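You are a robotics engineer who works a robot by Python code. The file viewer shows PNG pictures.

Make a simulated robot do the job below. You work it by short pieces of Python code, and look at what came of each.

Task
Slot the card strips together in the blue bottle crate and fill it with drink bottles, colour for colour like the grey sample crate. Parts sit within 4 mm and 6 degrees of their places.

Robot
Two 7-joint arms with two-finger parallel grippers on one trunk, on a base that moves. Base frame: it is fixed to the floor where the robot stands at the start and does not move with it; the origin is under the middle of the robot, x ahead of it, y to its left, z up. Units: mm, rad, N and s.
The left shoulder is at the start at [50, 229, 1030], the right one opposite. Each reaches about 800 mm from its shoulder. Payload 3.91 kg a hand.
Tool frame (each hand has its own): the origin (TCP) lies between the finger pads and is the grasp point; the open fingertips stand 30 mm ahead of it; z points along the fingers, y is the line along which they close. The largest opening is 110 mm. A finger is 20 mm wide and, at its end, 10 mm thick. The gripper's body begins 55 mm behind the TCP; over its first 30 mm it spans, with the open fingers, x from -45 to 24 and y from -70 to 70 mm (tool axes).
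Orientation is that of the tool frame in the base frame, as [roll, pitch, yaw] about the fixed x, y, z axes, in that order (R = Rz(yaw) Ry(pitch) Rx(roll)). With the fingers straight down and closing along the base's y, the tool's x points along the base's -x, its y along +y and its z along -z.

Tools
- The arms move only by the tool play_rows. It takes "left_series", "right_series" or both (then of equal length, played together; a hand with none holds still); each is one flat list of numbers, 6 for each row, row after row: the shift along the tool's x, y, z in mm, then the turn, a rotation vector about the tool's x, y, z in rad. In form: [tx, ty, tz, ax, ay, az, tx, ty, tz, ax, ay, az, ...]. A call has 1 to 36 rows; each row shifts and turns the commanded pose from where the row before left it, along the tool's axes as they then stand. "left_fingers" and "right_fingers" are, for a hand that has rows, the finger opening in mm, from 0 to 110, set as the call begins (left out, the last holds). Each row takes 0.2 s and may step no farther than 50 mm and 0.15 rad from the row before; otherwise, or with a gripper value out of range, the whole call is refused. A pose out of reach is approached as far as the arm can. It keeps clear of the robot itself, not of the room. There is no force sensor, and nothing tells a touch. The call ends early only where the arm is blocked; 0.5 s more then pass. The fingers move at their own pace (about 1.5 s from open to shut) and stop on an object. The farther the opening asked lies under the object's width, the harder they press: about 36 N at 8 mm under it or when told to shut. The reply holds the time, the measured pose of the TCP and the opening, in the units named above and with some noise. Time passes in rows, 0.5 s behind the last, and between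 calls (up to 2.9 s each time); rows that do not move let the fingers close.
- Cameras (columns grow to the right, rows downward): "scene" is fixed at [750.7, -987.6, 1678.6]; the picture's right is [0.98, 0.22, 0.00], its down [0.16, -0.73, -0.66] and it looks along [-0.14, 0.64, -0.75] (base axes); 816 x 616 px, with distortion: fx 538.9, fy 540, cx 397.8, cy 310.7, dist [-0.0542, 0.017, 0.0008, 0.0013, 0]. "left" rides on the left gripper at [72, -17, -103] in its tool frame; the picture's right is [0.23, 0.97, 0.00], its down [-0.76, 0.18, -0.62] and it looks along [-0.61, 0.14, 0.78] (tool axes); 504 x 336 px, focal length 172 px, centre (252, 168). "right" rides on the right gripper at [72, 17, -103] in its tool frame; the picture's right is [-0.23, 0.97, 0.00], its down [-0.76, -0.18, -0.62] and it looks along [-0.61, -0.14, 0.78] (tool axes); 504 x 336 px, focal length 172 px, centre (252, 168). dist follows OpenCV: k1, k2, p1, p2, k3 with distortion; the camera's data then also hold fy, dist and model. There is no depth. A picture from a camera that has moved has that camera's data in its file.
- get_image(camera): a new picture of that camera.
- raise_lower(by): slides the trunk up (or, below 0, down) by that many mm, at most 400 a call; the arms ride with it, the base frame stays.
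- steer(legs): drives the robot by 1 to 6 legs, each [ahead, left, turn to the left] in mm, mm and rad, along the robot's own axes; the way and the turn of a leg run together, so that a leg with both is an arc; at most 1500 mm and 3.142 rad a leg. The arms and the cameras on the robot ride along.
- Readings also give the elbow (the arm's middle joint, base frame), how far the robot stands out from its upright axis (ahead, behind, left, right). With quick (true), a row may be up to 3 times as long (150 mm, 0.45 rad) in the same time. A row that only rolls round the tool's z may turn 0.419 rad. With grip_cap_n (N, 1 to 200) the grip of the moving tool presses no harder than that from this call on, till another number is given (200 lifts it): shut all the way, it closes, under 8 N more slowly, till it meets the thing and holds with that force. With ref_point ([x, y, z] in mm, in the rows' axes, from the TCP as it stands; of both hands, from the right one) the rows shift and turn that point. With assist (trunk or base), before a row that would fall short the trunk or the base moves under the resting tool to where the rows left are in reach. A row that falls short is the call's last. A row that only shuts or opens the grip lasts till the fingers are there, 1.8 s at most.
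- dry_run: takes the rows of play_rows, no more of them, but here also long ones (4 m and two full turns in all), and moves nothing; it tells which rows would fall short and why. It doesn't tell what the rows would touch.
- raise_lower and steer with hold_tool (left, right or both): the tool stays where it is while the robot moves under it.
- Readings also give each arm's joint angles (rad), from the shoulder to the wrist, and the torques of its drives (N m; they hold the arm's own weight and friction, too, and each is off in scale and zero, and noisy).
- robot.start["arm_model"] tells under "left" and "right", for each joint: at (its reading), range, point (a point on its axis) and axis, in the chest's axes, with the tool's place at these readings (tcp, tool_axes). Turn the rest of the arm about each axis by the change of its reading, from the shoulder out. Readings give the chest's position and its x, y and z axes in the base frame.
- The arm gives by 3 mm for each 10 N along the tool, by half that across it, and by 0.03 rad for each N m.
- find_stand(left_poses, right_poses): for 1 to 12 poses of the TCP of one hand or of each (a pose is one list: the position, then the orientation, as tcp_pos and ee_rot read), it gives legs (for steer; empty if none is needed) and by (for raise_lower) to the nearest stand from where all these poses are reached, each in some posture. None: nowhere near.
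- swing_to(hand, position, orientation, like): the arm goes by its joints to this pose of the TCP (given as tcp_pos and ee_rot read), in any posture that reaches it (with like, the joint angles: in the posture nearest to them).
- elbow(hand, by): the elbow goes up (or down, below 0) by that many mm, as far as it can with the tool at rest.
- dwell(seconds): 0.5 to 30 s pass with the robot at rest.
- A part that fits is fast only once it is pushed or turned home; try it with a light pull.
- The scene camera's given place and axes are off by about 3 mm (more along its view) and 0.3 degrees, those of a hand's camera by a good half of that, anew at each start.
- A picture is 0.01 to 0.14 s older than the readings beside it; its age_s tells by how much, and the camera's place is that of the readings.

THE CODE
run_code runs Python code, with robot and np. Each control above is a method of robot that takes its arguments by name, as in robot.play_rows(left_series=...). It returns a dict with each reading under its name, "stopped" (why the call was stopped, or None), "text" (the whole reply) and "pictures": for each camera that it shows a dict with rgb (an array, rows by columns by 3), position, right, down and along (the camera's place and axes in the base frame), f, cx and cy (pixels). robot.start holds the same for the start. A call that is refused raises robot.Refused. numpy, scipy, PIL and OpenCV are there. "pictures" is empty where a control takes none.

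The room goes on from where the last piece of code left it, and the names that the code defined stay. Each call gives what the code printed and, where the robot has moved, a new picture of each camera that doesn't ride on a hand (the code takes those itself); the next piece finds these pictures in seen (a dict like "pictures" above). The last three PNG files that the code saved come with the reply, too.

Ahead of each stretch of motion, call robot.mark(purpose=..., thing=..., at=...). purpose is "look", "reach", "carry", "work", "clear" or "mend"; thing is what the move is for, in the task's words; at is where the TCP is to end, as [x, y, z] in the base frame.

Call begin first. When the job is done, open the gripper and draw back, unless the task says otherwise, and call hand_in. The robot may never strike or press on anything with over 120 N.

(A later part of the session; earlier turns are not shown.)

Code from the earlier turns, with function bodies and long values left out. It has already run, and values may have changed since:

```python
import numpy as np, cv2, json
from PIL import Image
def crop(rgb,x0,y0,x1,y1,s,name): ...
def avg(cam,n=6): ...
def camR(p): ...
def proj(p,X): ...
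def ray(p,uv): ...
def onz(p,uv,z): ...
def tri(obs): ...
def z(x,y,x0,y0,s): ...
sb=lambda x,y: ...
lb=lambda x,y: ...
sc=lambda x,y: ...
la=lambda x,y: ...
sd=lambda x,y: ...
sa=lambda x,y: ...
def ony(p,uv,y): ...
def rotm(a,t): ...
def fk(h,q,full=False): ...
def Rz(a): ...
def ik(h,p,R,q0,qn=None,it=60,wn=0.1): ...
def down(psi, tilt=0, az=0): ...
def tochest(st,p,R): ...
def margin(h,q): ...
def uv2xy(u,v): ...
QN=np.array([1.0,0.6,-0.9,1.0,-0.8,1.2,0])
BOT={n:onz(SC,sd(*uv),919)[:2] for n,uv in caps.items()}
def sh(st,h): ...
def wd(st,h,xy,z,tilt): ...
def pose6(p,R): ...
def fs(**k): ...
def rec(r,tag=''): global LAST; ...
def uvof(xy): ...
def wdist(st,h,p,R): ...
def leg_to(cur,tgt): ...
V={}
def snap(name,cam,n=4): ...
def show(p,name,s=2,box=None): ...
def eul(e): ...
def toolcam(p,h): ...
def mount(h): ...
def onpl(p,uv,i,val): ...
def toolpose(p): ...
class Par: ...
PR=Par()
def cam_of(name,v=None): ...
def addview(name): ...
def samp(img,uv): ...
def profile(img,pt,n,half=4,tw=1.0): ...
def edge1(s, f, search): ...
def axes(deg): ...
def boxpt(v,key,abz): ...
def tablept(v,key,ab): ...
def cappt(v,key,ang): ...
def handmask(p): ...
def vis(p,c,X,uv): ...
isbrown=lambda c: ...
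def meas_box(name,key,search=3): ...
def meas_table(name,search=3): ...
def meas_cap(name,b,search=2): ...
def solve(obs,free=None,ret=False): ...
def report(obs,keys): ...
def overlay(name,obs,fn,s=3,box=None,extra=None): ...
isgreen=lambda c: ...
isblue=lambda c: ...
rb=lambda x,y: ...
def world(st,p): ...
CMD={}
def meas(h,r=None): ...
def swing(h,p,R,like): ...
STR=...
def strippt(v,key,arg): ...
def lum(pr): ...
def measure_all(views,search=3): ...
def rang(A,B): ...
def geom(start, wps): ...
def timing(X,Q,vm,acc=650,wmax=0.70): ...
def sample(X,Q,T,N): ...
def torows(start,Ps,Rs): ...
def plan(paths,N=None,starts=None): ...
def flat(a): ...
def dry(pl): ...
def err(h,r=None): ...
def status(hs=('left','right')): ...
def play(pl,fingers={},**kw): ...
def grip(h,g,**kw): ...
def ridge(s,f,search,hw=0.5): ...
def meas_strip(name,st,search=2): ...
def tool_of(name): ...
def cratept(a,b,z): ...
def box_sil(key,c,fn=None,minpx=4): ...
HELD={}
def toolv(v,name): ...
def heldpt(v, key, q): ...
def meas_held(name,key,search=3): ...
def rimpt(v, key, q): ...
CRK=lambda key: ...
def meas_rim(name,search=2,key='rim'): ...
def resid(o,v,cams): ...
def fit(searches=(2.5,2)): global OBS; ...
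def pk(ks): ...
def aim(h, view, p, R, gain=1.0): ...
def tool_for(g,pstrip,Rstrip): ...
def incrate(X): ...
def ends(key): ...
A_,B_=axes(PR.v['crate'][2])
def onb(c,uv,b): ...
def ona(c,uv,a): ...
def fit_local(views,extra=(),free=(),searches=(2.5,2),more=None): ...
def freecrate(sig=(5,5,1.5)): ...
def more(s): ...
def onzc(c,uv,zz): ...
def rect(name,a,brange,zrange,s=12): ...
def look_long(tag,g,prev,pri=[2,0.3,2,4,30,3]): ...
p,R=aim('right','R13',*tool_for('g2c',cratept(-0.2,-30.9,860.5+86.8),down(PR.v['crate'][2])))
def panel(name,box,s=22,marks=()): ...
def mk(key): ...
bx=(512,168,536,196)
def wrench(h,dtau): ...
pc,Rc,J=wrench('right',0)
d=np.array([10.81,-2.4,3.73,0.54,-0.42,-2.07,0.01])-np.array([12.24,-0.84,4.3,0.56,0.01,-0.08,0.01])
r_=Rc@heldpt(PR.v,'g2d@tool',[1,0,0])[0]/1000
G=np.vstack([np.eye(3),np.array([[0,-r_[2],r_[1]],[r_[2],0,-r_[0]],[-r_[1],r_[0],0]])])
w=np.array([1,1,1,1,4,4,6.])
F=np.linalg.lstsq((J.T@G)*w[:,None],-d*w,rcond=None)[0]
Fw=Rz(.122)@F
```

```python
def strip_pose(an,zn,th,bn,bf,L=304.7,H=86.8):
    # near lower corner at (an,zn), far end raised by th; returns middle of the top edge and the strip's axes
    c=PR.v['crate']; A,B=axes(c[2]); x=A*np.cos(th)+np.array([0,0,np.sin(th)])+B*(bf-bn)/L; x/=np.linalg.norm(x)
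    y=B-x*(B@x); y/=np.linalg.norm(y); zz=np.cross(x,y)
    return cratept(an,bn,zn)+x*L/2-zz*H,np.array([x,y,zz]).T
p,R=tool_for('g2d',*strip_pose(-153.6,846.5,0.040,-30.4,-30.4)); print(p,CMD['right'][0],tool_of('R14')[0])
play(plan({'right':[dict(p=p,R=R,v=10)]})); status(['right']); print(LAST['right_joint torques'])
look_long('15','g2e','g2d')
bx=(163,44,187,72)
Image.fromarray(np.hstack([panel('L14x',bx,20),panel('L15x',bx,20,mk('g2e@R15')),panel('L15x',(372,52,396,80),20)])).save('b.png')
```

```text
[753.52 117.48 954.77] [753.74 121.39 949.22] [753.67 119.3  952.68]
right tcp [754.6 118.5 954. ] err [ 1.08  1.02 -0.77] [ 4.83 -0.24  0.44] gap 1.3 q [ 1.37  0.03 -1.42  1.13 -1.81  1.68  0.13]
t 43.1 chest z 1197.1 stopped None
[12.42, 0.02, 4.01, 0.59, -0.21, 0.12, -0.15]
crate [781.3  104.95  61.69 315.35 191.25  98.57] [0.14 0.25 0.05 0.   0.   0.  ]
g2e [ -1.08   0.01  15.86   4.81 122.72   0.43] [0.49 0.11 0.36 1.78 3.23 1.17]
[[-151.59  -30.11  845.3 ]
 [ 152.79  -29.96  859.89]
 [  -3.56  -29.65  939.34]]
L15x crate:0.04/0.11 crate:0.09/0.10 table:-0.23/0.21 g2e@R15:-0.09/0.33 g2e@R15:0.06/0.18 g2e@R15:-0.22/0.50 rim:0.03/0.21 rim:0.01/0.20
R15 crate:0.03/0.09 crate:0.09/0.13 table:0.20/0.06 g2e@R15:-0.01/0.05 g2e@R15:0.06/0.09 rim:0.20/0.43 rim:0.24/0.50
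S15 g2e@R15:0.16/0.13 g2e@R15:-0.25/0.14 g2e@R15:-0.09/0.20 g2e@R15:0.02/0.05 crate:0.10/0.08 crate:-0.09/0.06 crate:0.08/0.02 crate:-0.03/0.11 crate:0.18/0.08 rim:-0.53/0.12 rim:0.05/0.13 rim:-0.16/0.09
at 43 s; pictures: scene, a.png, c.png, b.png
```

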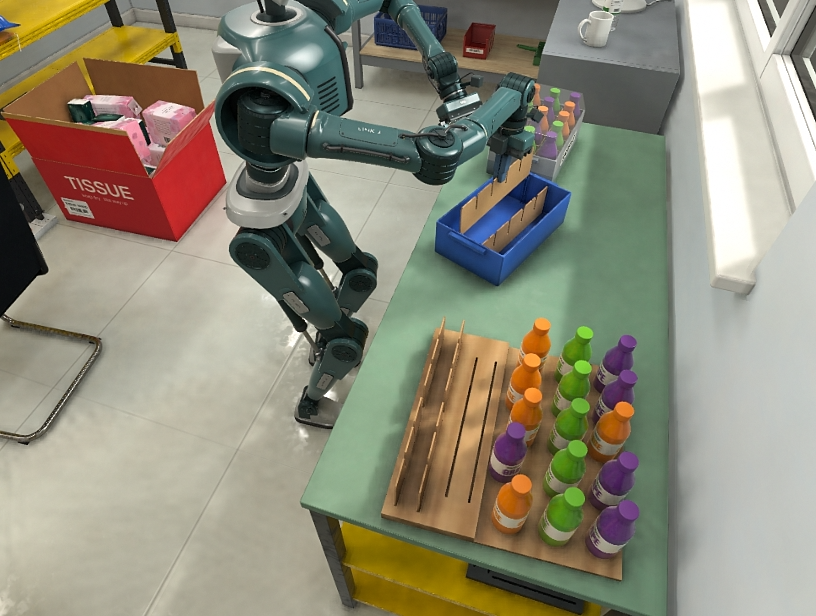

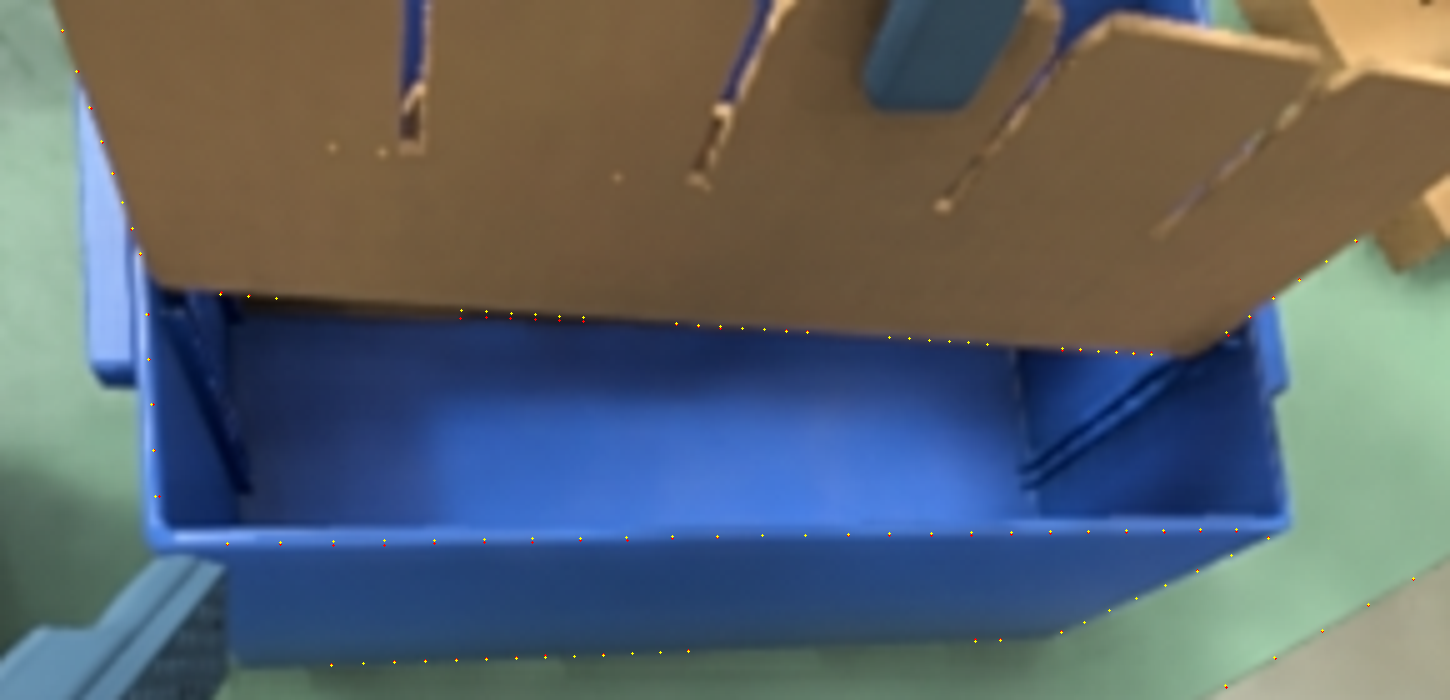

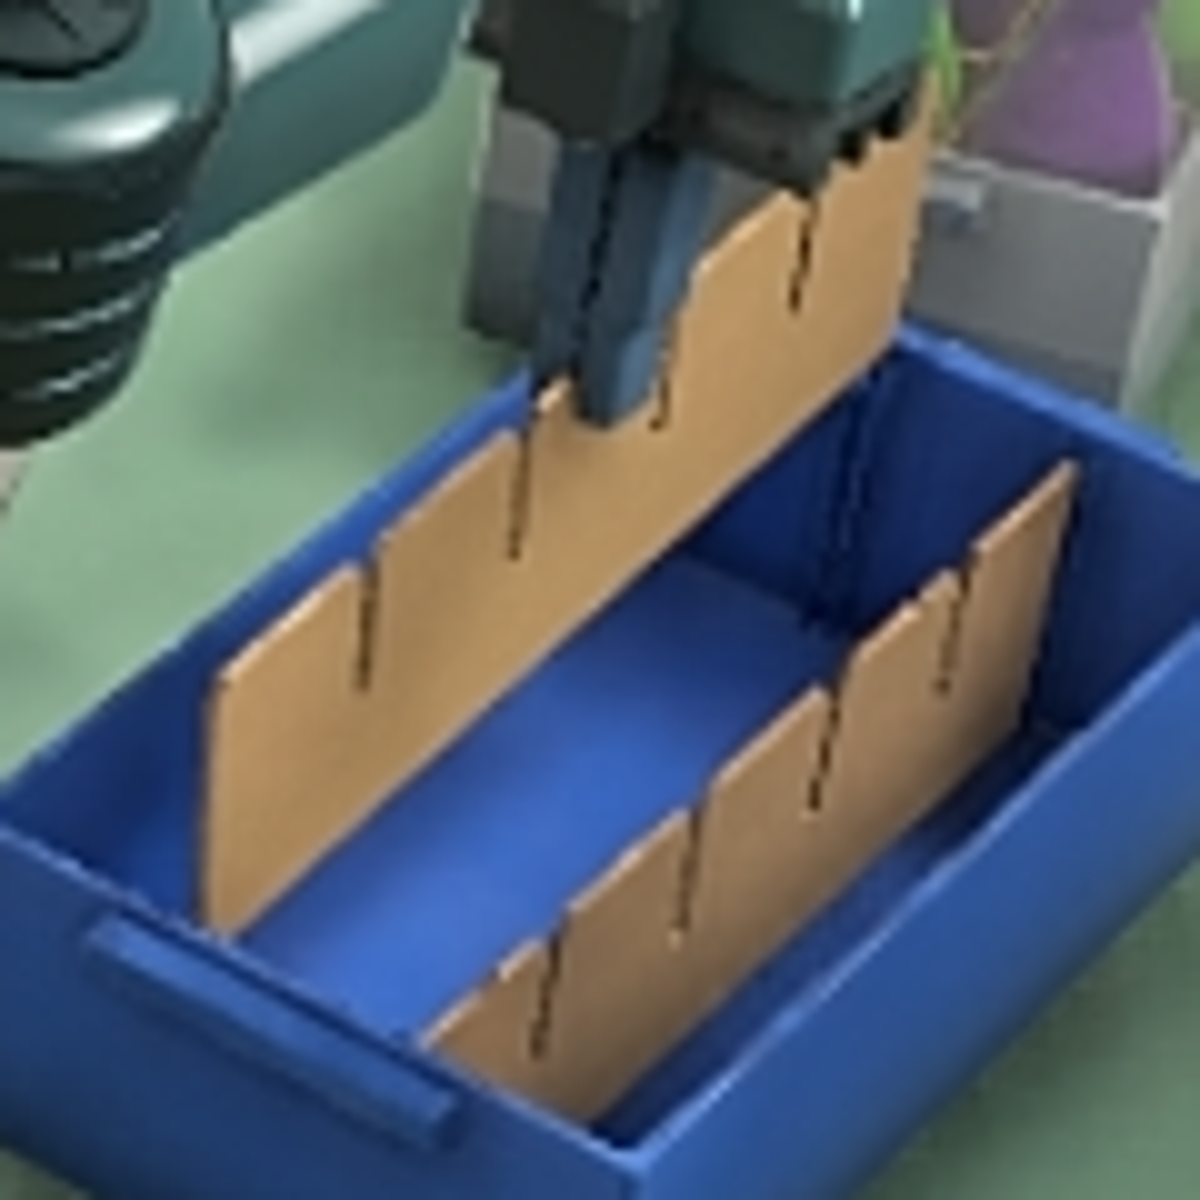

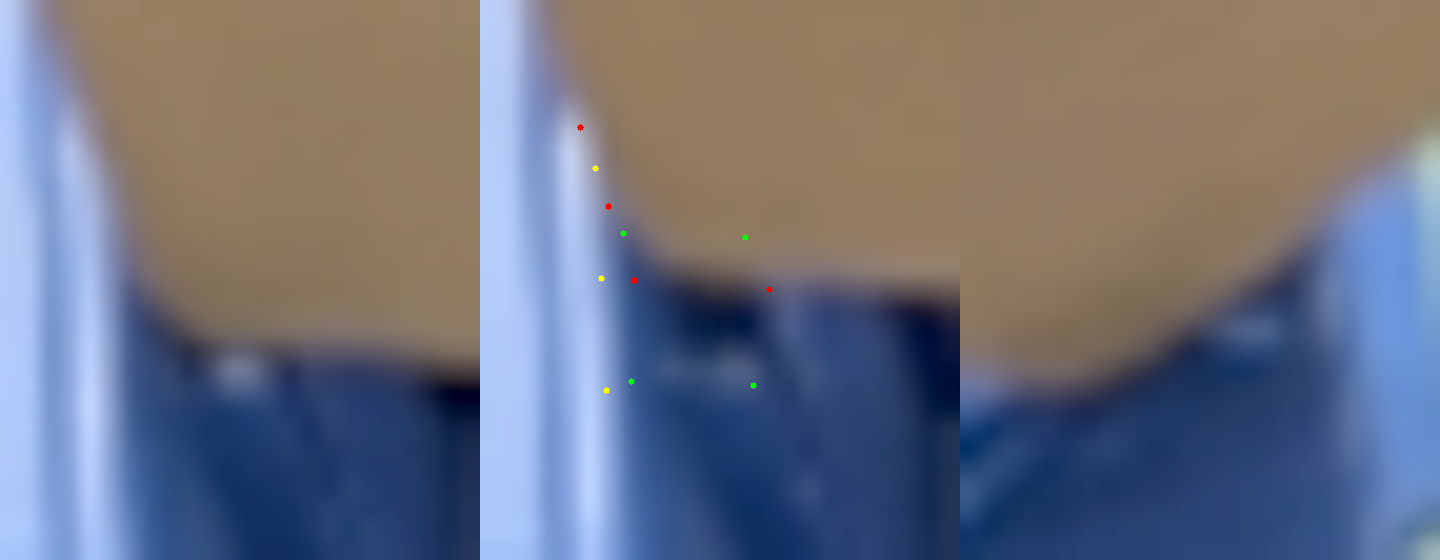

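```python
p1,R1_=aim('right','R15',*tool_for('g2e',*strip_pose(-153.4,845.5,0.046,-30.4,-30.3)))
p2,R2_=aim('right','R15',*tool_for('g2e',*strip_pose(-153.4,844,0.0,-30.4,-30.3)))
print(p1-CMD['right'][0],p2-p1)
pl=plan({'right':[dict(p=p1,R=R1_,v=5),dict(p=p2,R=R2_,v=10)]}); print(len(pl['right'][0]))
play(pl); status(['right']); print(LAST['right_joint torques'])
look_long('16','g2f','g2e')
```

```text
[-1.44 -1.06 -0.13] [ 2.31  4.29 -8.54]
7
right tcp [755.4 121.3 946.6] err [1.01 0.59 0.49] [ 1.42  2.09 -1.21] gap 1.3 q [ 1.37 -0.03 -1.45  1.04 -1.8   1.71  0.1 ]
t 44.7 chest z 1197.2 stopped None
[12.62, 0.19, 3.74, 0.42, -0.5, 0.05, 0.05]
crate [781.3  104.86  61.67 315.35 191.25  98.57] [0.14 0.25 0.05 0.   0.   0.  ]
g2f [ -1.25  -0.01  15.68   6.79 126.53  -0.95] [0.48 0.1  0.28 1.64 2.76 1.14]
[[-153.46  -30.33  845.12]
 [ 151.28  -30.31  844.77]
 [  -0.99  -30.19  931.78]]
L16x crate:0.03/0.10 crate:0.10/0.16 table:-0.28/0.22 g2f@R16:-0.03/0.32 g2f@R16:0.05/0.31 g2f@R16:0.03/0.16 g2f@R16:0.02/0.21 rim:0.02/0.23 rim:-0.03/0.17
R16 crate:0.02/0.09 crate:0.14/0.16 table:0.23/0.08 g2f@R16:-0.01/0.06 g2f@R16:0.08/0.08 rim:0.06/0.28 rim:0.15/0.12
S16 g2f@R16:0.13/0.13 g2f@R16:-0.13/0.34 g2f@R16:0.11/0.46 g2f@R16:0.01/0.05 crate:0.11/0.08 crate:-0.07/0.07 crate:0.10/0.04 crate:-0.04/0.13 crate:0.20/0.08 rim:-0.49/0.12 rim:0.07/0.13 rim:0.42/0.60 rim:-0.14/0.10
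at 45 s; pictures: scene, a.png, c.png
```

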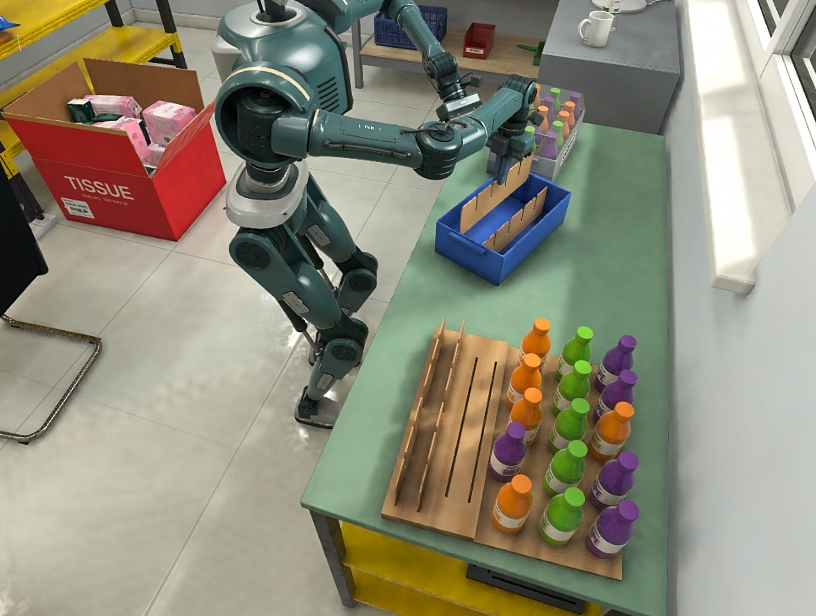

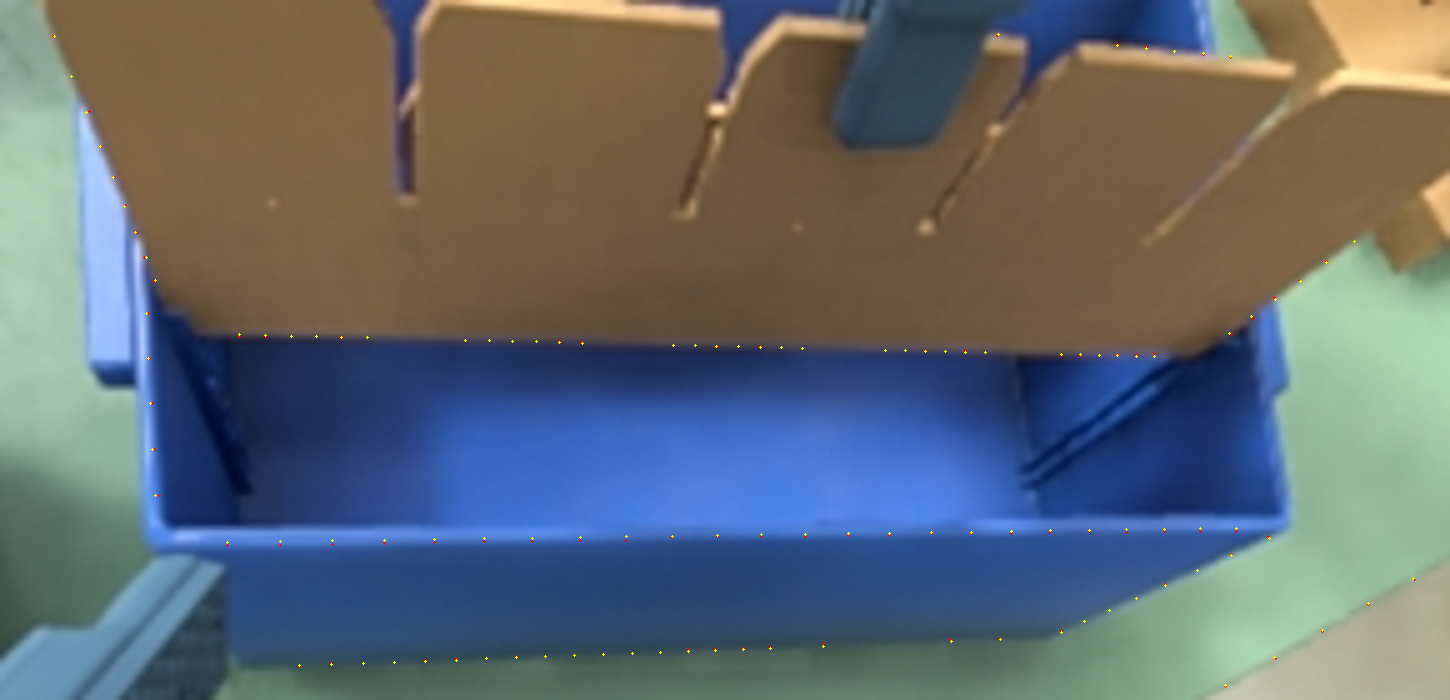

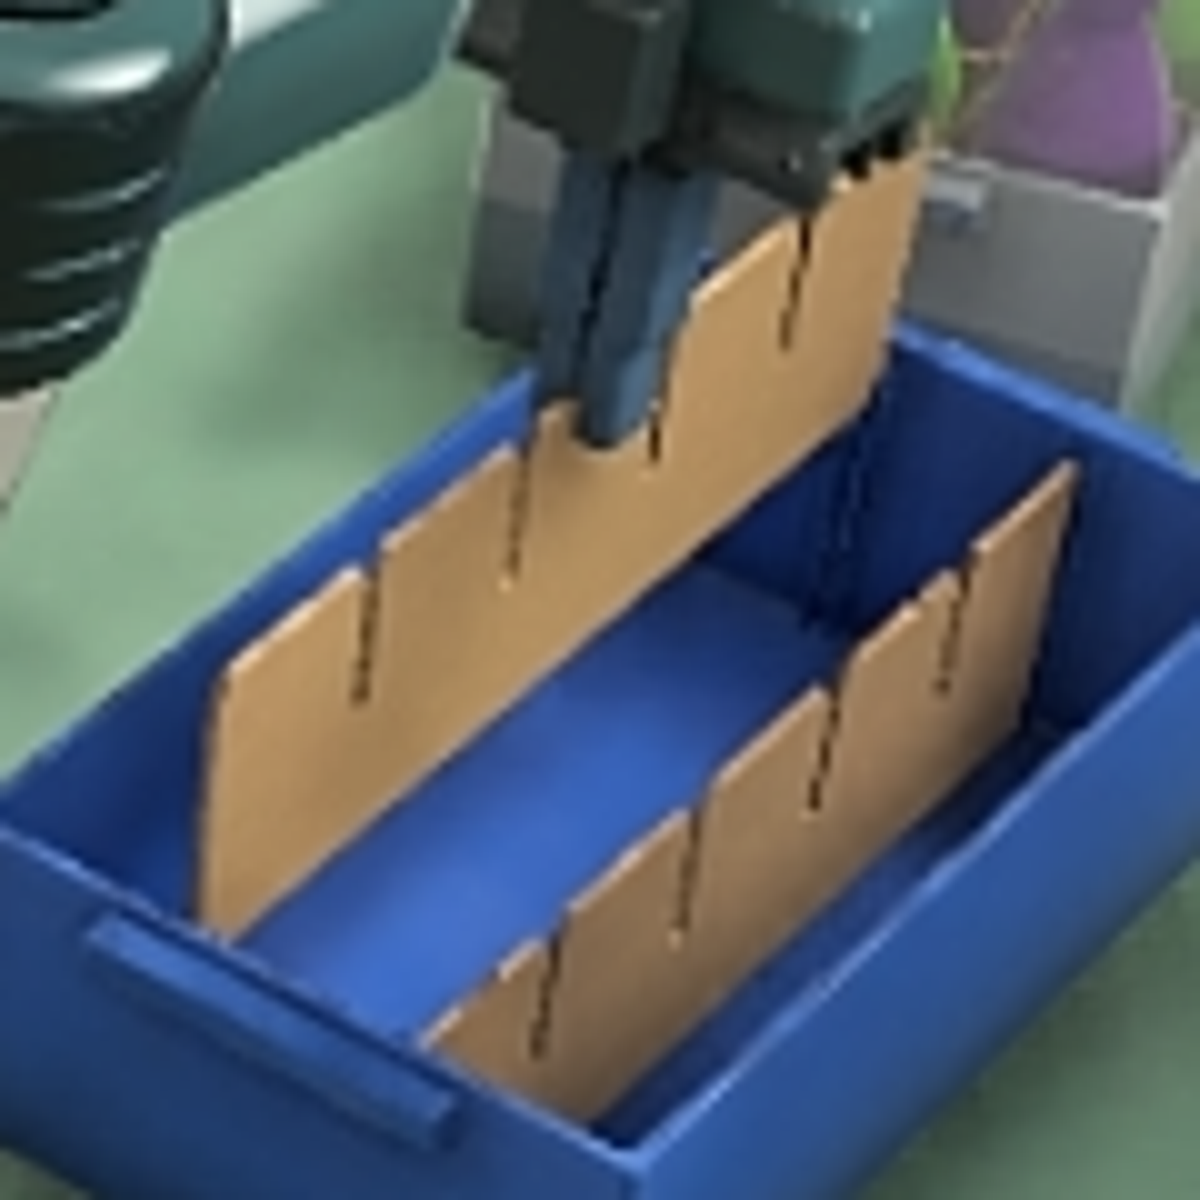

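```python
robot.mark(purpose='carry',thing='long card strip',at=[755,121,870])
p=CMD['right'][0]+0.3*A_
play(plan({'right':[dict(p=p+[0,0,-30],v=45)]})); status(['right']); print(LAST['right_joint torques'])
look_long('17','g2g','g2f')
e=ends('g2g@R17')
if abs(e[0,2]-e[1,2])<3 and abs(LAST['right_joint torques'][5])<0.9:
    dz=769-e[:2,2].mean()
    p=CMD['right'][0]
    play(plan({'right':[dict(p=p+[0,0,dz+6],v=60),dict(p=p+[0,0,dz-3],v=25)]})); status(['right']); print(LAST['right_joint torques'])
    look_long('18','g2h','g2g')
```

```text
right tcp [754.5 121.1 916.4] err [-0.03  0.12  0.29] [ 1.42  2.09 -1.21] gap 1.3 q [ 1.32 -0.04 -1.48  1.   -1.83  1.65  0.08]
t 46.1 chest z 1197.1 stopped None
[13.1, -0.66, 4.23, 0.35, -0.33, -0.04, -0.08]
crate [781.13 104.85  61.69 315.35 191.25  98.57] [0.14 0.24 0.05 0.   0.   0.  ]
g2g [ -1.28  -0.02  16.12   6.34 128.12  -1.45] [0.47 0.1  0.26 1.74 2.11 1.17]
[[-153.24  -30.47  814.19]
 [ 151.49  -30.44  814.27]
 [  -0.9   -30.34  901.07]]
L17x crate:0.08/0.13 crate:0.05/0.10 table:-0.23/0.22 g2g@R17:-0.06/0.30 g2g@R17:-0.08/0.36 g2g@R17:0.01/0.06 rim:0.12/0.52 rim:0.03/0.19 rim:-0.03/0.13
R17 crate:-0.03/0.06 crate:0.19/0.14 table:0.03/0.09 g2g@R17:-0.02/0.07 g2g@R17:0.00/0.07 rim:0.10/0.42 rim:0.13/0.09
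S17 g2g@R17:0.16/0.20 g2g@R17:0.09/0.44 g2g@R17:0.06/0.54 g2g@R17:-0.09/0.06 crate:0.15/0.08 crate:-0.05/0.06 crate:0.02/0.04 crate:0.05/0.11 crate:0.12/0.06 rim:-0.43/0.09 rim:0.08/0.13 rim:0.13/0.48 rim:-0.20/0.09
right tcp [754.9 122.1 870.3] err [0.37 1.12 2.42] [-0.06 -2.74 -1.57] gap 1.3 q [ 1.26 -0.06 -1.52  0.93 -1.87  1.57  0.05]
t 47.5 chest z 1197.3 stopped None
[10.88, -0.7, 2.48, 0.03, -0.34, -0.16, -0.08]
crate [781.13 104.9   61.68 315.35 191.25  98.57] [0.15 0.25 0.05 0.   0.   0.  ]
g2h [ -3.27   0.07  15.7    5.57 125.84  -2.84] [1.04 0.12 0.34 1.81 3.7  1.58]
[[-155.54  -30.14  769.18]
 [ 149.19  -30.72  768.92]
 [  -3.1   -30.6   855.89]]
L18x crate:0.02/0.11 crate:0.06/0.15 table:-0.33/0.19 g2h@R18:0.07/0.45 rim:0.09/0.41 rim:-0.00/0.21 rim:0.07/0.29
R18 crate:-0.09/0.12 crate:0.19/0.13 table:0.26/0.13 g2h@R18:-0.05/0.12 g2h@R18:-0.02/0.15 rim:-0.02/0.45 rim:0.18/0.20
S18 g2h@R18:0.07/0.06 g2h@R18:0.20/0.21 g2h@R18:0.03/0.10 crate:0.16/0.09 crate:-0.06/0.07 crate:0.02/0.03 crate:0.13/0.11 crate:0.12/0.08 rim:-0.43/0.08 rim:0.04/0.14 rim:0.09/0.51 rim:-0.22/0.09
at 48 s; pictures: scene, a.png, c.png
```

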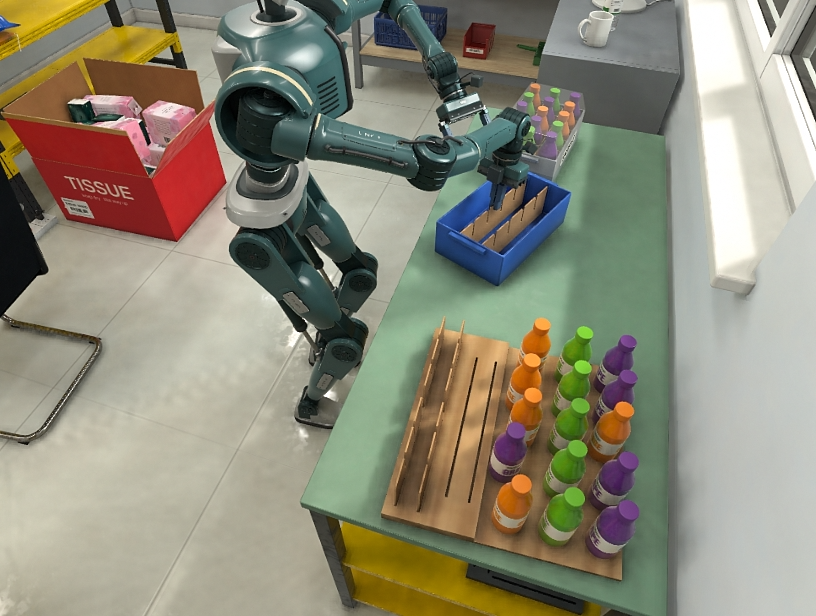

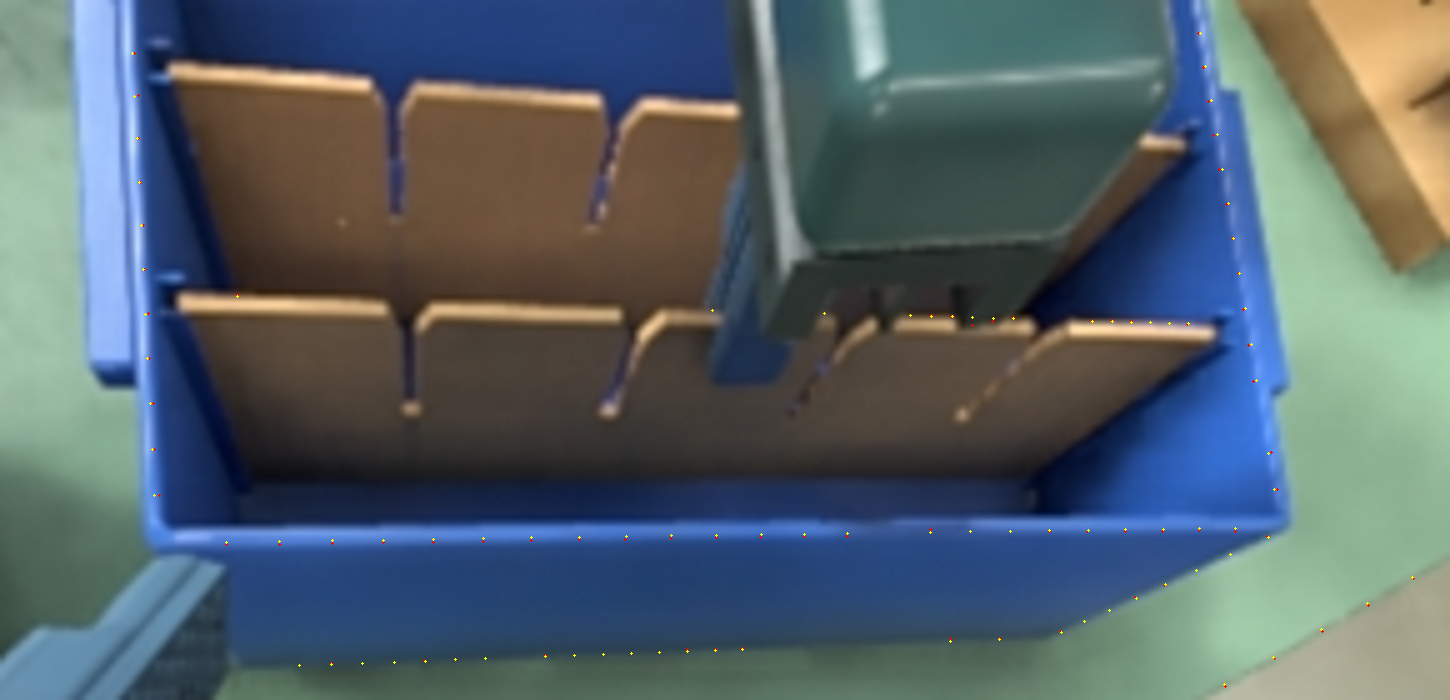

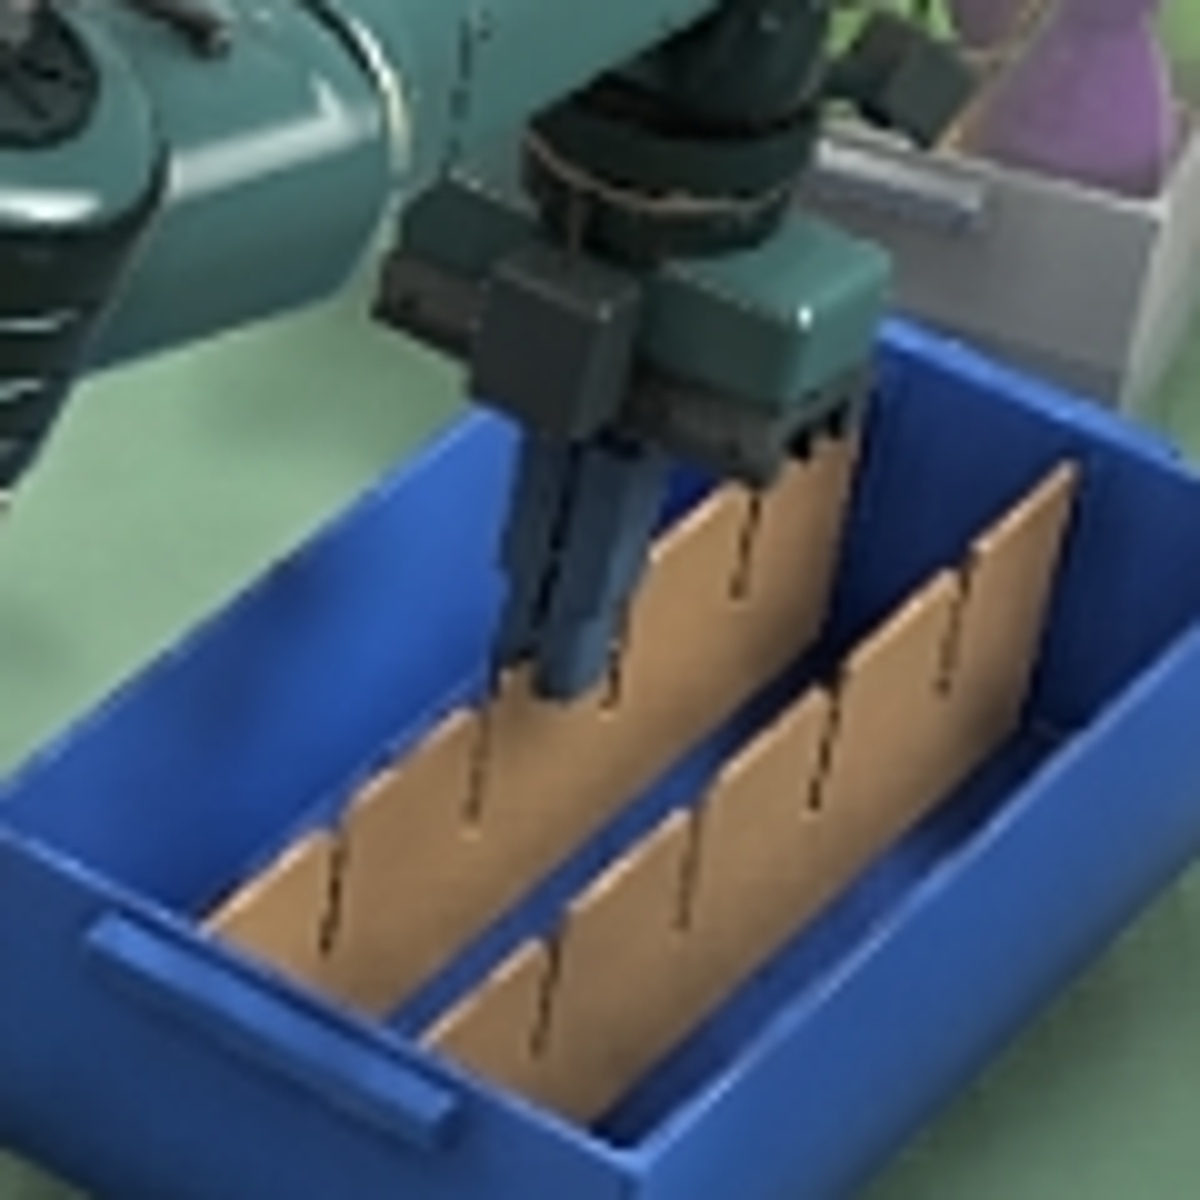

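```python
def hand_pose(az,roll,pitch=0):
    zt=np.array([np.cos(np.radians(az))*np.cos(np.radians(pitch)),np.sin(np.radians(az))*np.cos(np.radians(pitch)),np.sin(np.radians(pitch))])
    fw=np.array([np.sin(np.radians(az)),-np.cos(np.radians(az)),0]); up=np.cross(fw,zt)
    x=np.cos(np.radians(roll))*up+np.sin(np.radians(roll))*fw
    return np.array([x,np.cross(zt,x),zt]).T
FLIP=np.diag([1.,-1,-1])
ST=[257,29.5,0.122,1198]
def track(h,Ps,Rs,q0):
    q=np.array(q0,float); out=[]
    for p,R in zip(Ps,Rs):
        q,e1,e2=ik(h,*tochest(ST,p,R),q,None,it=16,wn=0.05); out.append(np.r_[q,e1])
    return np.array(out)
cy=PR.v['crate'][2]
Rl=down(cy-90); qL=ik('left',*tochest(ST,cratept(31,0,960),Rl),QN,QN)[0]; qR=np.array([0.99,1.23,-1.28,1.19,-1.65,1.26,-1.45])
for H,az,roll in [((650,-130,1010),72,65),((650,-130,1010),65,65),((660,-110,1010),65,45),((660,-110,1010),60,80)]:
    RH=hand_pose(az,roll); pH=np.array(H)-RH[:,2]*47.5; pL=np.array(H)+RH[:,2]*32.5
    a=plan({'right':[dict(p=pH,R=RH)]},starts={'right':(np.array([715,-560,960.]),down(87))})['right']; b=plan({'left':[dict(p=pL,R=RH@FLIP)]},starts={'left':(cratept(31,0,960),Rl)})['left']
    ta=track('right',*a,qR); tb=track('left',*b,qL)
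    print(H,az,roll,len(a[0]),len(b[0]),np.degrees(rang(down(87),RH)).round(),np.degrees(rang(Rl,RH@FLIP)).round()); print(' R',ta[-1],ta[:,5].min()); print(' L',tb[-1],tb[:,5].min(),tb[:,1].min())
```

```text
(650, -130, 1010) 72 65 17 14 114.0 91.0
 R [ 0.76  1.59 -1.47  2.06  0.4   0.8  -1.38  0.  ] 0.8007024212232444
 L [ 0.84  0.09 -1.11  1.29 -0.86  1.02 -0.33  0.  ] 1.0224058134981948 0.08723733599495469
(650, -130, 1010) 65 65 17 14 118.0 92.0
 R [ 0.81  1.63 -1.57  2.15  0.59  0.72 -1.59  0.  ] 0.718092503137221
 L [ 0.91  0.02 -1.13  1.13 -0.78  1.19 -0.4   0.  ] 1.1856223544042908 0.020349341292233605
(660, -110, 1010) 65 45 16 14 108.0 97.0
 R [ 0.84  1.57 -1.57  2.16  0.63  0.65 -1.97  0.  ] 0.6475958594237733
 L [ 0.91  0.05 -1.09  1.11 -0.79  1.24 -0.75  0.  ] 1.1489490542425336 0.04559996323411595
(660, -110, 1010) 60 80 18 14 130.0 91.0
 R [ 0.8   1.59 -1.58  2.23  0.83  0.61 -1.57  0.  ] 0.6117204566436948
 L [ 1.    0.   -1.19  0.98 -0.66  1.34 -0.22  0.  ] 1.3361381898555762 0.0014001706975739939
at 48 s; pictures: none, as the robot has not moved
```

```python
for H,az,roll in [((650,-130,1010),82,50),((640,-150,1010),82,40)]:
    RH=hand_pose(az,roll); pH=np.array(H)-RH[:,2]*47.5; pL=np.array(H)+RH[:,2]*32.5
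    a=plan({'right':[dict(p=pH,R=RH)]},starts={'right':(np.array([715,-560,960.]),down(87))})['right']; b=plan({'left':[dict(p=pL,R=RH@FLIP)]},starts={'left':(cratept(31,0,960),Rl)})['left']
    ta=track('right',*a,qR); tb=track('left',*b,qL)
    print(H,az,roll,len(a[0]),len(b[0])); print(' R',ta[-1],ta[:,5].min()); print(' L',tb[-1],tb[:,5].min(),tb[:,1].min())
robot.mark(purpose='clear',thing='long card strip',at=[755,121,935])
grip('right',24)
def rackpose(st):
    c=PR.v['st_'+st]; return np.array([c[0]-0.6,c[1]+0.3,858.0]),down(c[2]-0.15)
tg,Rg=rackpose('s3'); p0=CMD['right'][0]
pl=plan({'right':[dict(p=p0+[0,0,70],R=CMD['right'][1],r=40),dict(p=tg+[0,0,80],R=Rg,r=45),dict(p=tg+[0,0,18]),dict(p=tg,v=70)]})
print(len(pl['right'][0]),dry(pl)); print(pl['right'][0])
robot.mark(purpose='reach',thing='short card strip',at=[float(x) for x in tg])
play(pl); status(['right'])
snap('R19','right'); snap('L19','left'); snap('S19','scene')
show(V['R19'],'a.png',3,(0,0,504,260)); show(V['L19'],'c.png',5,(140,0,430,140))
```

```text
(650, -130, 1010) 82 50 15 14
 R [ 0.76  1.51 -1.38  1.93  0.17  0.95 -1.41  0.  ] 0.9516555478794656
 L [ 0.75  0.16 -1.08  1.49 -1.    0.8  -0.48  0.  ] 0.7999005821716031 0.15803480028379843
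(640, -150, 1010) 82 40 15 14
 R [ 0.77  1.56 -1.42  1.92  0.18  1.02 -1.6   0.  ] 1.016405436834615
 L [ 0.73  0.12 -1.09  1.49 -1.05  0.77 -0.62  0.  ] 0.765233685271099 0.11674198850441216
16 every row is in reach
[[ 754.53  120.98  880.89]
 [ 754.35  118.11  916.45]
 [ 752.05   82.32  937.88]
 [ 749.17   37.62  937.9 ]
 [ 746.3    -7.08  937.91]
 [ 743.43  -51.77  937.92]
 [ 740.56  -96.47  937.93]
 [ 737.68 -141.17  937.94]
 [ 734.81 -185.86  937.96]
 [ 731.94 -230.56  937.97]
 [ 729.07 -275.26  937.98]
 [ 726.19 -319.95  937.9 ]
 [ 723.84 -356.59  916.8 ]
 [ 723.55 -361.02  883.32]
 [ 723.55 -361.02  868.21]
 [ 723.55 -361.02  858.  ]]
right tcp [ 725.  -359.9  857.1] err [ 1.45  1.12 -0.9 ] [-3.03 -0.44  2.55] gap 23.9 q [ 1.03  1.27 -1.39  1.6  -1.74  1.24 -1.06]
t 51.9 chest z 1201.0 stopped None
at 52 s; pictures: scene, a.png, c.png
```

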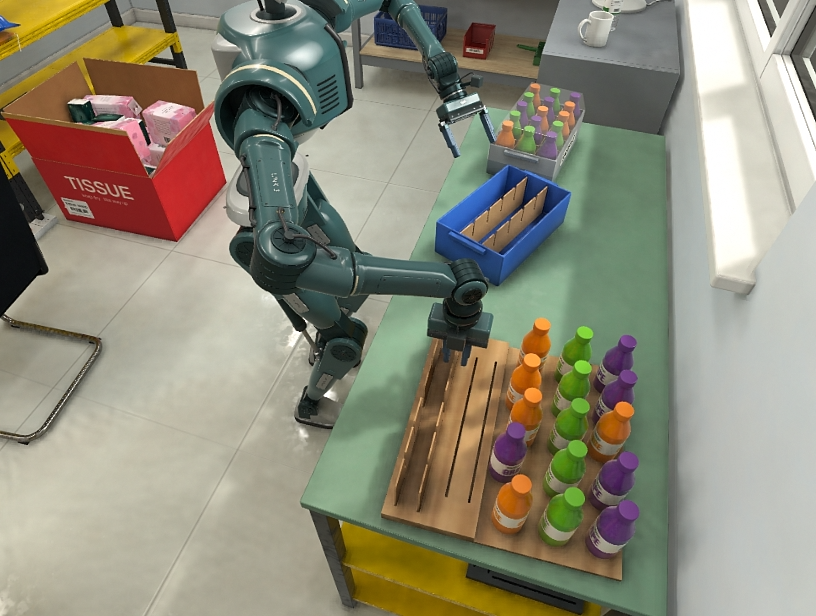

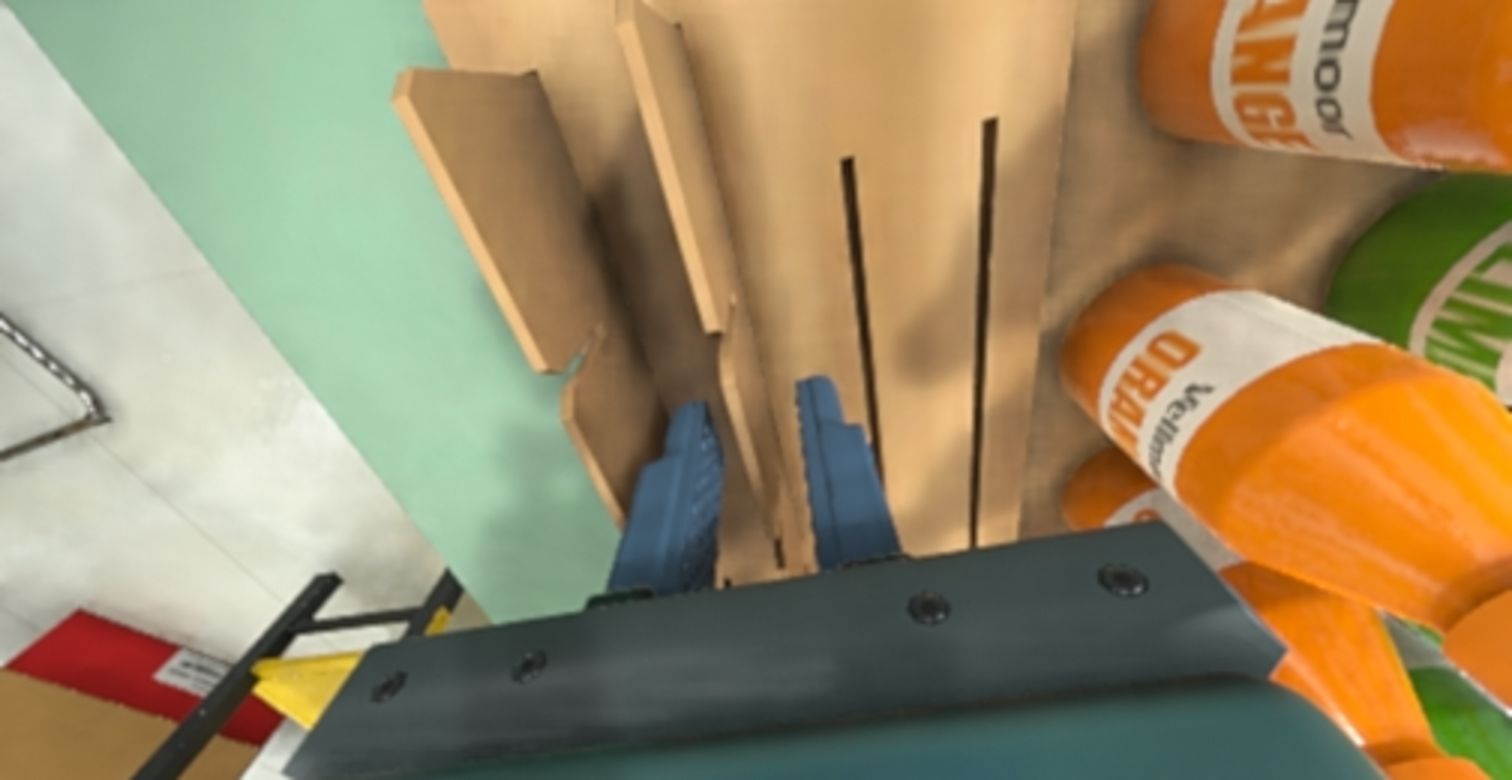

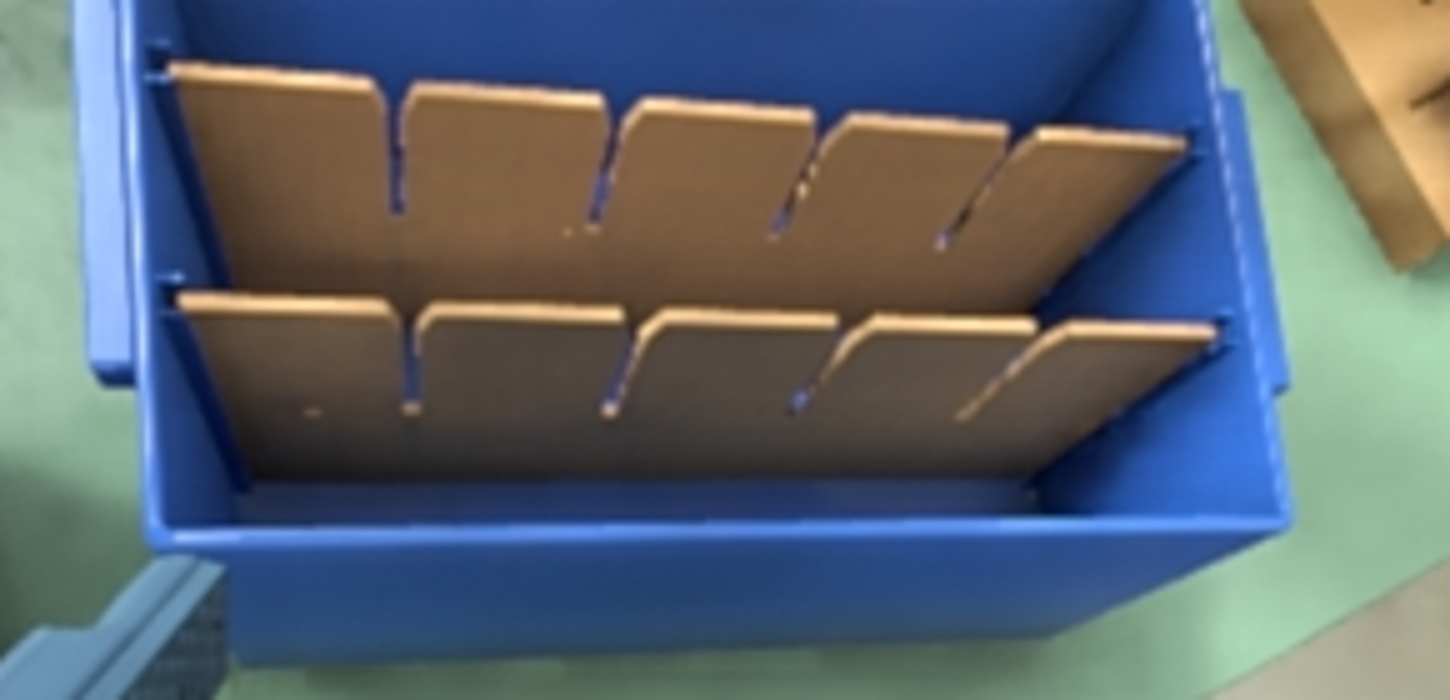

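```python
def strippt(v,key,arg):
    c=v[key]; a,b=axes(c[2]); s=v['strip']
    return np.array([c[0],c[1],c[3] if len(c)>3 else s[0]])+((arg[:,0]*s[1]+arg[:,1]*s[2])[:,None])*a
STRIN={'N':-30.5,'F':31.3}
for n,b in STRIN.items():
    p=cratept(-0.8,b,0); PR.add('st_'+n,[p[0],p[1],PR.v['crate'][2],856],[3,3,0.5,0.5])
def meas_in(name,s):
    out=[]
    for n in STRIN:
        STR[n]=(0,0,5)
        try: out+=meas_strip(name,n,s)
        finally: STR.pop(n)
    return out
V['L19']['gone']=['l1','l2']; V['R19']['gone']=['l1','l2','crate']
freecrate()
o=fit_local(['L19'],[],['crate','st_N','st_F'],(2.5,2),lambda s:meas_in('L19',s)+meas_in('S19',s)+meas_box('S19','crate',s)+meas_rim('S19',s)); report(o,['crate'])
for n in STRIN: print(n,incrate(PR.v['st_'+n][[0,1,3]]),PR.v['st_'+n][2]-PR.v['crate'][2],PR.sd['st_'+n])
overlay('L19',o,'c.png',5,(140,0,430,140))
o=fit_local(['R19'])
def inhand_from_rack(g,view,st):
    t,R=tool_of(view); c=PR.v['st_'+st]; ih=R.T@(np.r_[c[:2],PR.v['strip'][0]]-t); print('in tool',ih)
    HELD[g]='short'; PR.add(g,[ih[0],0.1,ih[2],2,(R.T@np.array([0,0,-1000]))[0],0],[0.5,0.3,0.6,4,3,3])
inhand_from_rack('h3','R19','s3'); PR.add('short',[180.7,86.8],[1.5,0.4])
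# ---- clearance model
def boxcloud(lo,hi,st=8):
    g=[np.linspace(l,h,max(2,int((h-l)/st)+1)) for l,h in zip(lo,hi)]; X=np.stack(np.meshgrid(*g,indexing='ij'),-1).reshape(-1,3)
    return X[((np.isclose(X,lo))|(np.isclose(X,hi))).any(1)]
def handcloud(h,gap):
    g=gap/2; s=1 if h=='right' else -1
    P=[boxcloud((-10,g,6),(10,g+10,30),5),boxcloud((-10,-g-10,6),(10,-g,30),5),boxcloud((-10,g,-55),(10,g+15,6),6),boxcloud((-10,-g-15,-55),(10,-g,6),6),boxcloud((-24,-max(56,g+15),-105),(24,max(56,g+15),-55)),boxcloud((-45,-18,-105),(-23,18,-58)),boxcloud((-42,-42,-230),(42,42,-105),12),boxcloud((55,17*s-25,-135),(105,17*s+25,-88))]
    return np.vstack(P)
def dbox(X,c,yaw,hl,hw,top):
    a,b=axes(yaw); d=X-np.array([c[0],c[1],0]); q=np.c_[np.abs(d@a)-hl,np.abs(d@b)-hw,d[:,2]-top]
    return np.linalg.norm(np.maximum(q,0),axis=1)+np.minimum(q.max(1),0)
PROF=np.array([[0,919],[15.5,919],[15.5,903],[15.5,896],[29,862],[29,760]])
def dbottle(X,c,dz=0):
    r=np.hypot(X[:,0]-c[0],X[:,1]-c[1]); Q=np.c_[r,X[:,2]-dz]; d=np.full(len(X),1e9)
    for A,B in zip(PROF[:-1],PROF[1:]):
        t=np.clip(((Q-A)@(B-A))/((B-A)@(B-A)),0,1); d=np.minimum(d,np.linalg.norm(Q-A-t[:,None]*(B-A),axis=1))
    inside=(Q[:,1]<919)&(r<np.interp(Q[:,1],PROF[:0:-1,1],PROF[:0:-1,0]))
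    return np.where(inside,-d,d)
ONRACK=['s1','s2','s4']; ONBOARD=list(BOT); INCRATE={}
def clear(X,skip=()):
    c=PR.v['crate']; D={'table':X[:,2].min()-764,'sample':dbox(X,(846,503),75,168,98,932).min(),'rack':dbox(X,PR.v['rack'][:2],87,210,80,784).min()}
    if 'crate' not in skip: D['crate']=dbox(X,c[:2],c[2],158,96,862.5).min()
    for s in ONRACK:
        if s not in skip: D[s]=dbox(X,PR.v['st_'+s][:2],87,91,1.5,854.3).min()
    for b in ONBOARD:
        if b not in skip: D[b]=dbottle(X,PR.v['b_'+b]).min()
    for k,cc in INCRATE.items():
        if k not in skip: D[k]=dbottle(X,cc).min()
    k=min(D,key=D.get); return k,round(float(D[k]))
from scipy.spatial import cKDTree
def check(pl,gaps,held={},skip=()):
    N=len(next(iter(pl.values()))[0]); out=[]
    for i in range(N):
        X={}
        for h in ('left','right'):
            p,R=(pl[h][0][i],pl[h][1][i]) if h in pl else CMD[h]
            X[h]=handcloud(h,gaps[h])@R.T+p
            if h in held: X[h+'o']=held[h]@R.T+p
        s=' '.join(f'{k[0]+k[-1]}:{clear(X[k],skip)}' for k in X if k.rstrip('o') in pl)
        out.append(f"{i} {s} hands:{cKDTree(X['left']).query(X['right'])[0].min():.0f}")
    print('\n'.join(out))
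def stripcloud(g):
    q=np.array([[x,0,z_] for x in np.linspace(-1,1,24) for z_ in np.linspace(0,1,10)]); return heldpt(PR.v,g+'@tool',q)
def pad(pl,h,n):
    Ps,Rs=pl[h]; pl[h]=(np.vstack([Ps]+[Ps[-1:]]*n),np.concatenate([Rs]+[Rs[-1:]]*n))
HP=np.array([648,-135,1010.]); RH=hand_pose(82,48); pH=HP-RH[:,2]*47.4
def handover_plan(g):
    x=PR.v[g]; edge=pH+RH@np.array([x[0],0,x[2]+86.8]); RL=RH@FLIP; pL=edge+RL[:,2]*11
    p0,R0_=CMD['right']; l0=CMD['left'][0]
    rp=[dict(p=p0+[0,0,25],v=110),dict(p=p0+[0,0,125],R=R0_,r=40),dict(p=pH,R=RH)]
    return rp,pL,RL
grip('right',0); status(['right'])
rp,pL,RL=handover_plan('h3')
pl=plan({'right':rp,'left':[dict(p=pL-RL[:,2]*60,R=RL)]}); print(dry(pl)); check(pl,{'left':40,'right':2},{'right':stripcloud('h3')})
```

```text
crate [781.41 104.74  61.76 315.35 191.25  98.57] +- [0.15 0.23 0.06 0.   0.   0.  ]
L19 crate:-0.02/0.10 crate:0.12/0.10 table:-0.25/0.23 rim:0.08/0.20 rim:0.04/0.20 rim:0.05/0.09 st_N:-0.09/0.08 st_N:0.93/0.68 st_F:-0.07/0.05 st_F:0.82/0.33
S19 st_N:0.22/0.07 st_N:-0.13/0.17 st_F:0.18/0.12 st_F:-0.18/0.24 crate:0.02/0.10 crate:0.24/0.39 crate:0.08/0.05 crate:-0.04/0.11 crate:-0.04/0.05 crate:0.27/0.08 rim:-0.36/0.06 rim:-0.14/0.16 rim:0.22/0.69 rim:-0.08/0.08
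N [[ -1.28 -30.29 854.95]] -0.06955654406410616 [0.32 0.49 0.13 0.3 ]
F [[ -1.26  31.66 855.1 ]] -0.10316843610060289 [0.35 0.53 0.14 0.28]
in tool [-1.47 -1.3   3.97]
right tcp [ 724.2 -360.1  857.5] err [ 0.65  0.92 -0.5 ] [-0.92  1.64  1.55] gap 1.8 q [ 1.03  1.27 -1.39  1.6  -1.74  1.24 -1.06]
t 52.7 chest z 1201.0 stopped None
every row is in reach
0 lt:('sample', 64) rt:('s1', 24) ro:('rack', -4) hands:470
1 lt:('crate', 71) rt:('s1', 29) ro:('s4', 17) hands:458
2 lt:('crate', 68) rt:('s1', 58) ro:('s4', 17) hands:441
3 lt:('crate', 66) rt:('s1', 94) ro:('s4', 42) hands:418
4 lt:('crate', 66) rt:('s1', 101) ro:('s1', 33) hands:402
5 lt:('crate', 68) rt:('s1', 104) ro:('s1', 25) hands:388
6 lt:('crate', 71) rt:('s1', 105) ro:('s1', 24) hands:376
7 lt:('crate', 74) rt:('s1', 106) ro:('s1', 32) hands:357
8 lt:('crate', 77) rt:('s1', 107) ro:('s1', 43) hands:327
9 lt:('crate', 81) rt:('s1', 110) ro:('s1', 53) hands:299
10 lt:('crate', 85) rt:('s1', 114) ro:('s1', 67) hands:271
11 lt:('crate', 88) rt:('s1', 120) ro:('s1', 84) hands:243
12 lt:('crate', 87) rt:('s1', 125) ro:('s1', 100) hands:215
13 lt:('crate', 86) rt:('s1', 116) ro:('s1', 115) hands:186
14 lt:('crate', 86) rt:('s1', 109) ro:('s1', 129) hands:153
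15 lt:('crate', 87) rt:('s1', 105) ro:('crate', 143) hands:119
16 lt:('crate', 87) rt:('s1', 105) ro:('crate', 134) hands:92
17 lt:('crate', 87) rt:('s1', 105) ro:('crate', 131) hands:80
at 53 s; pictures: scene, c.png
```

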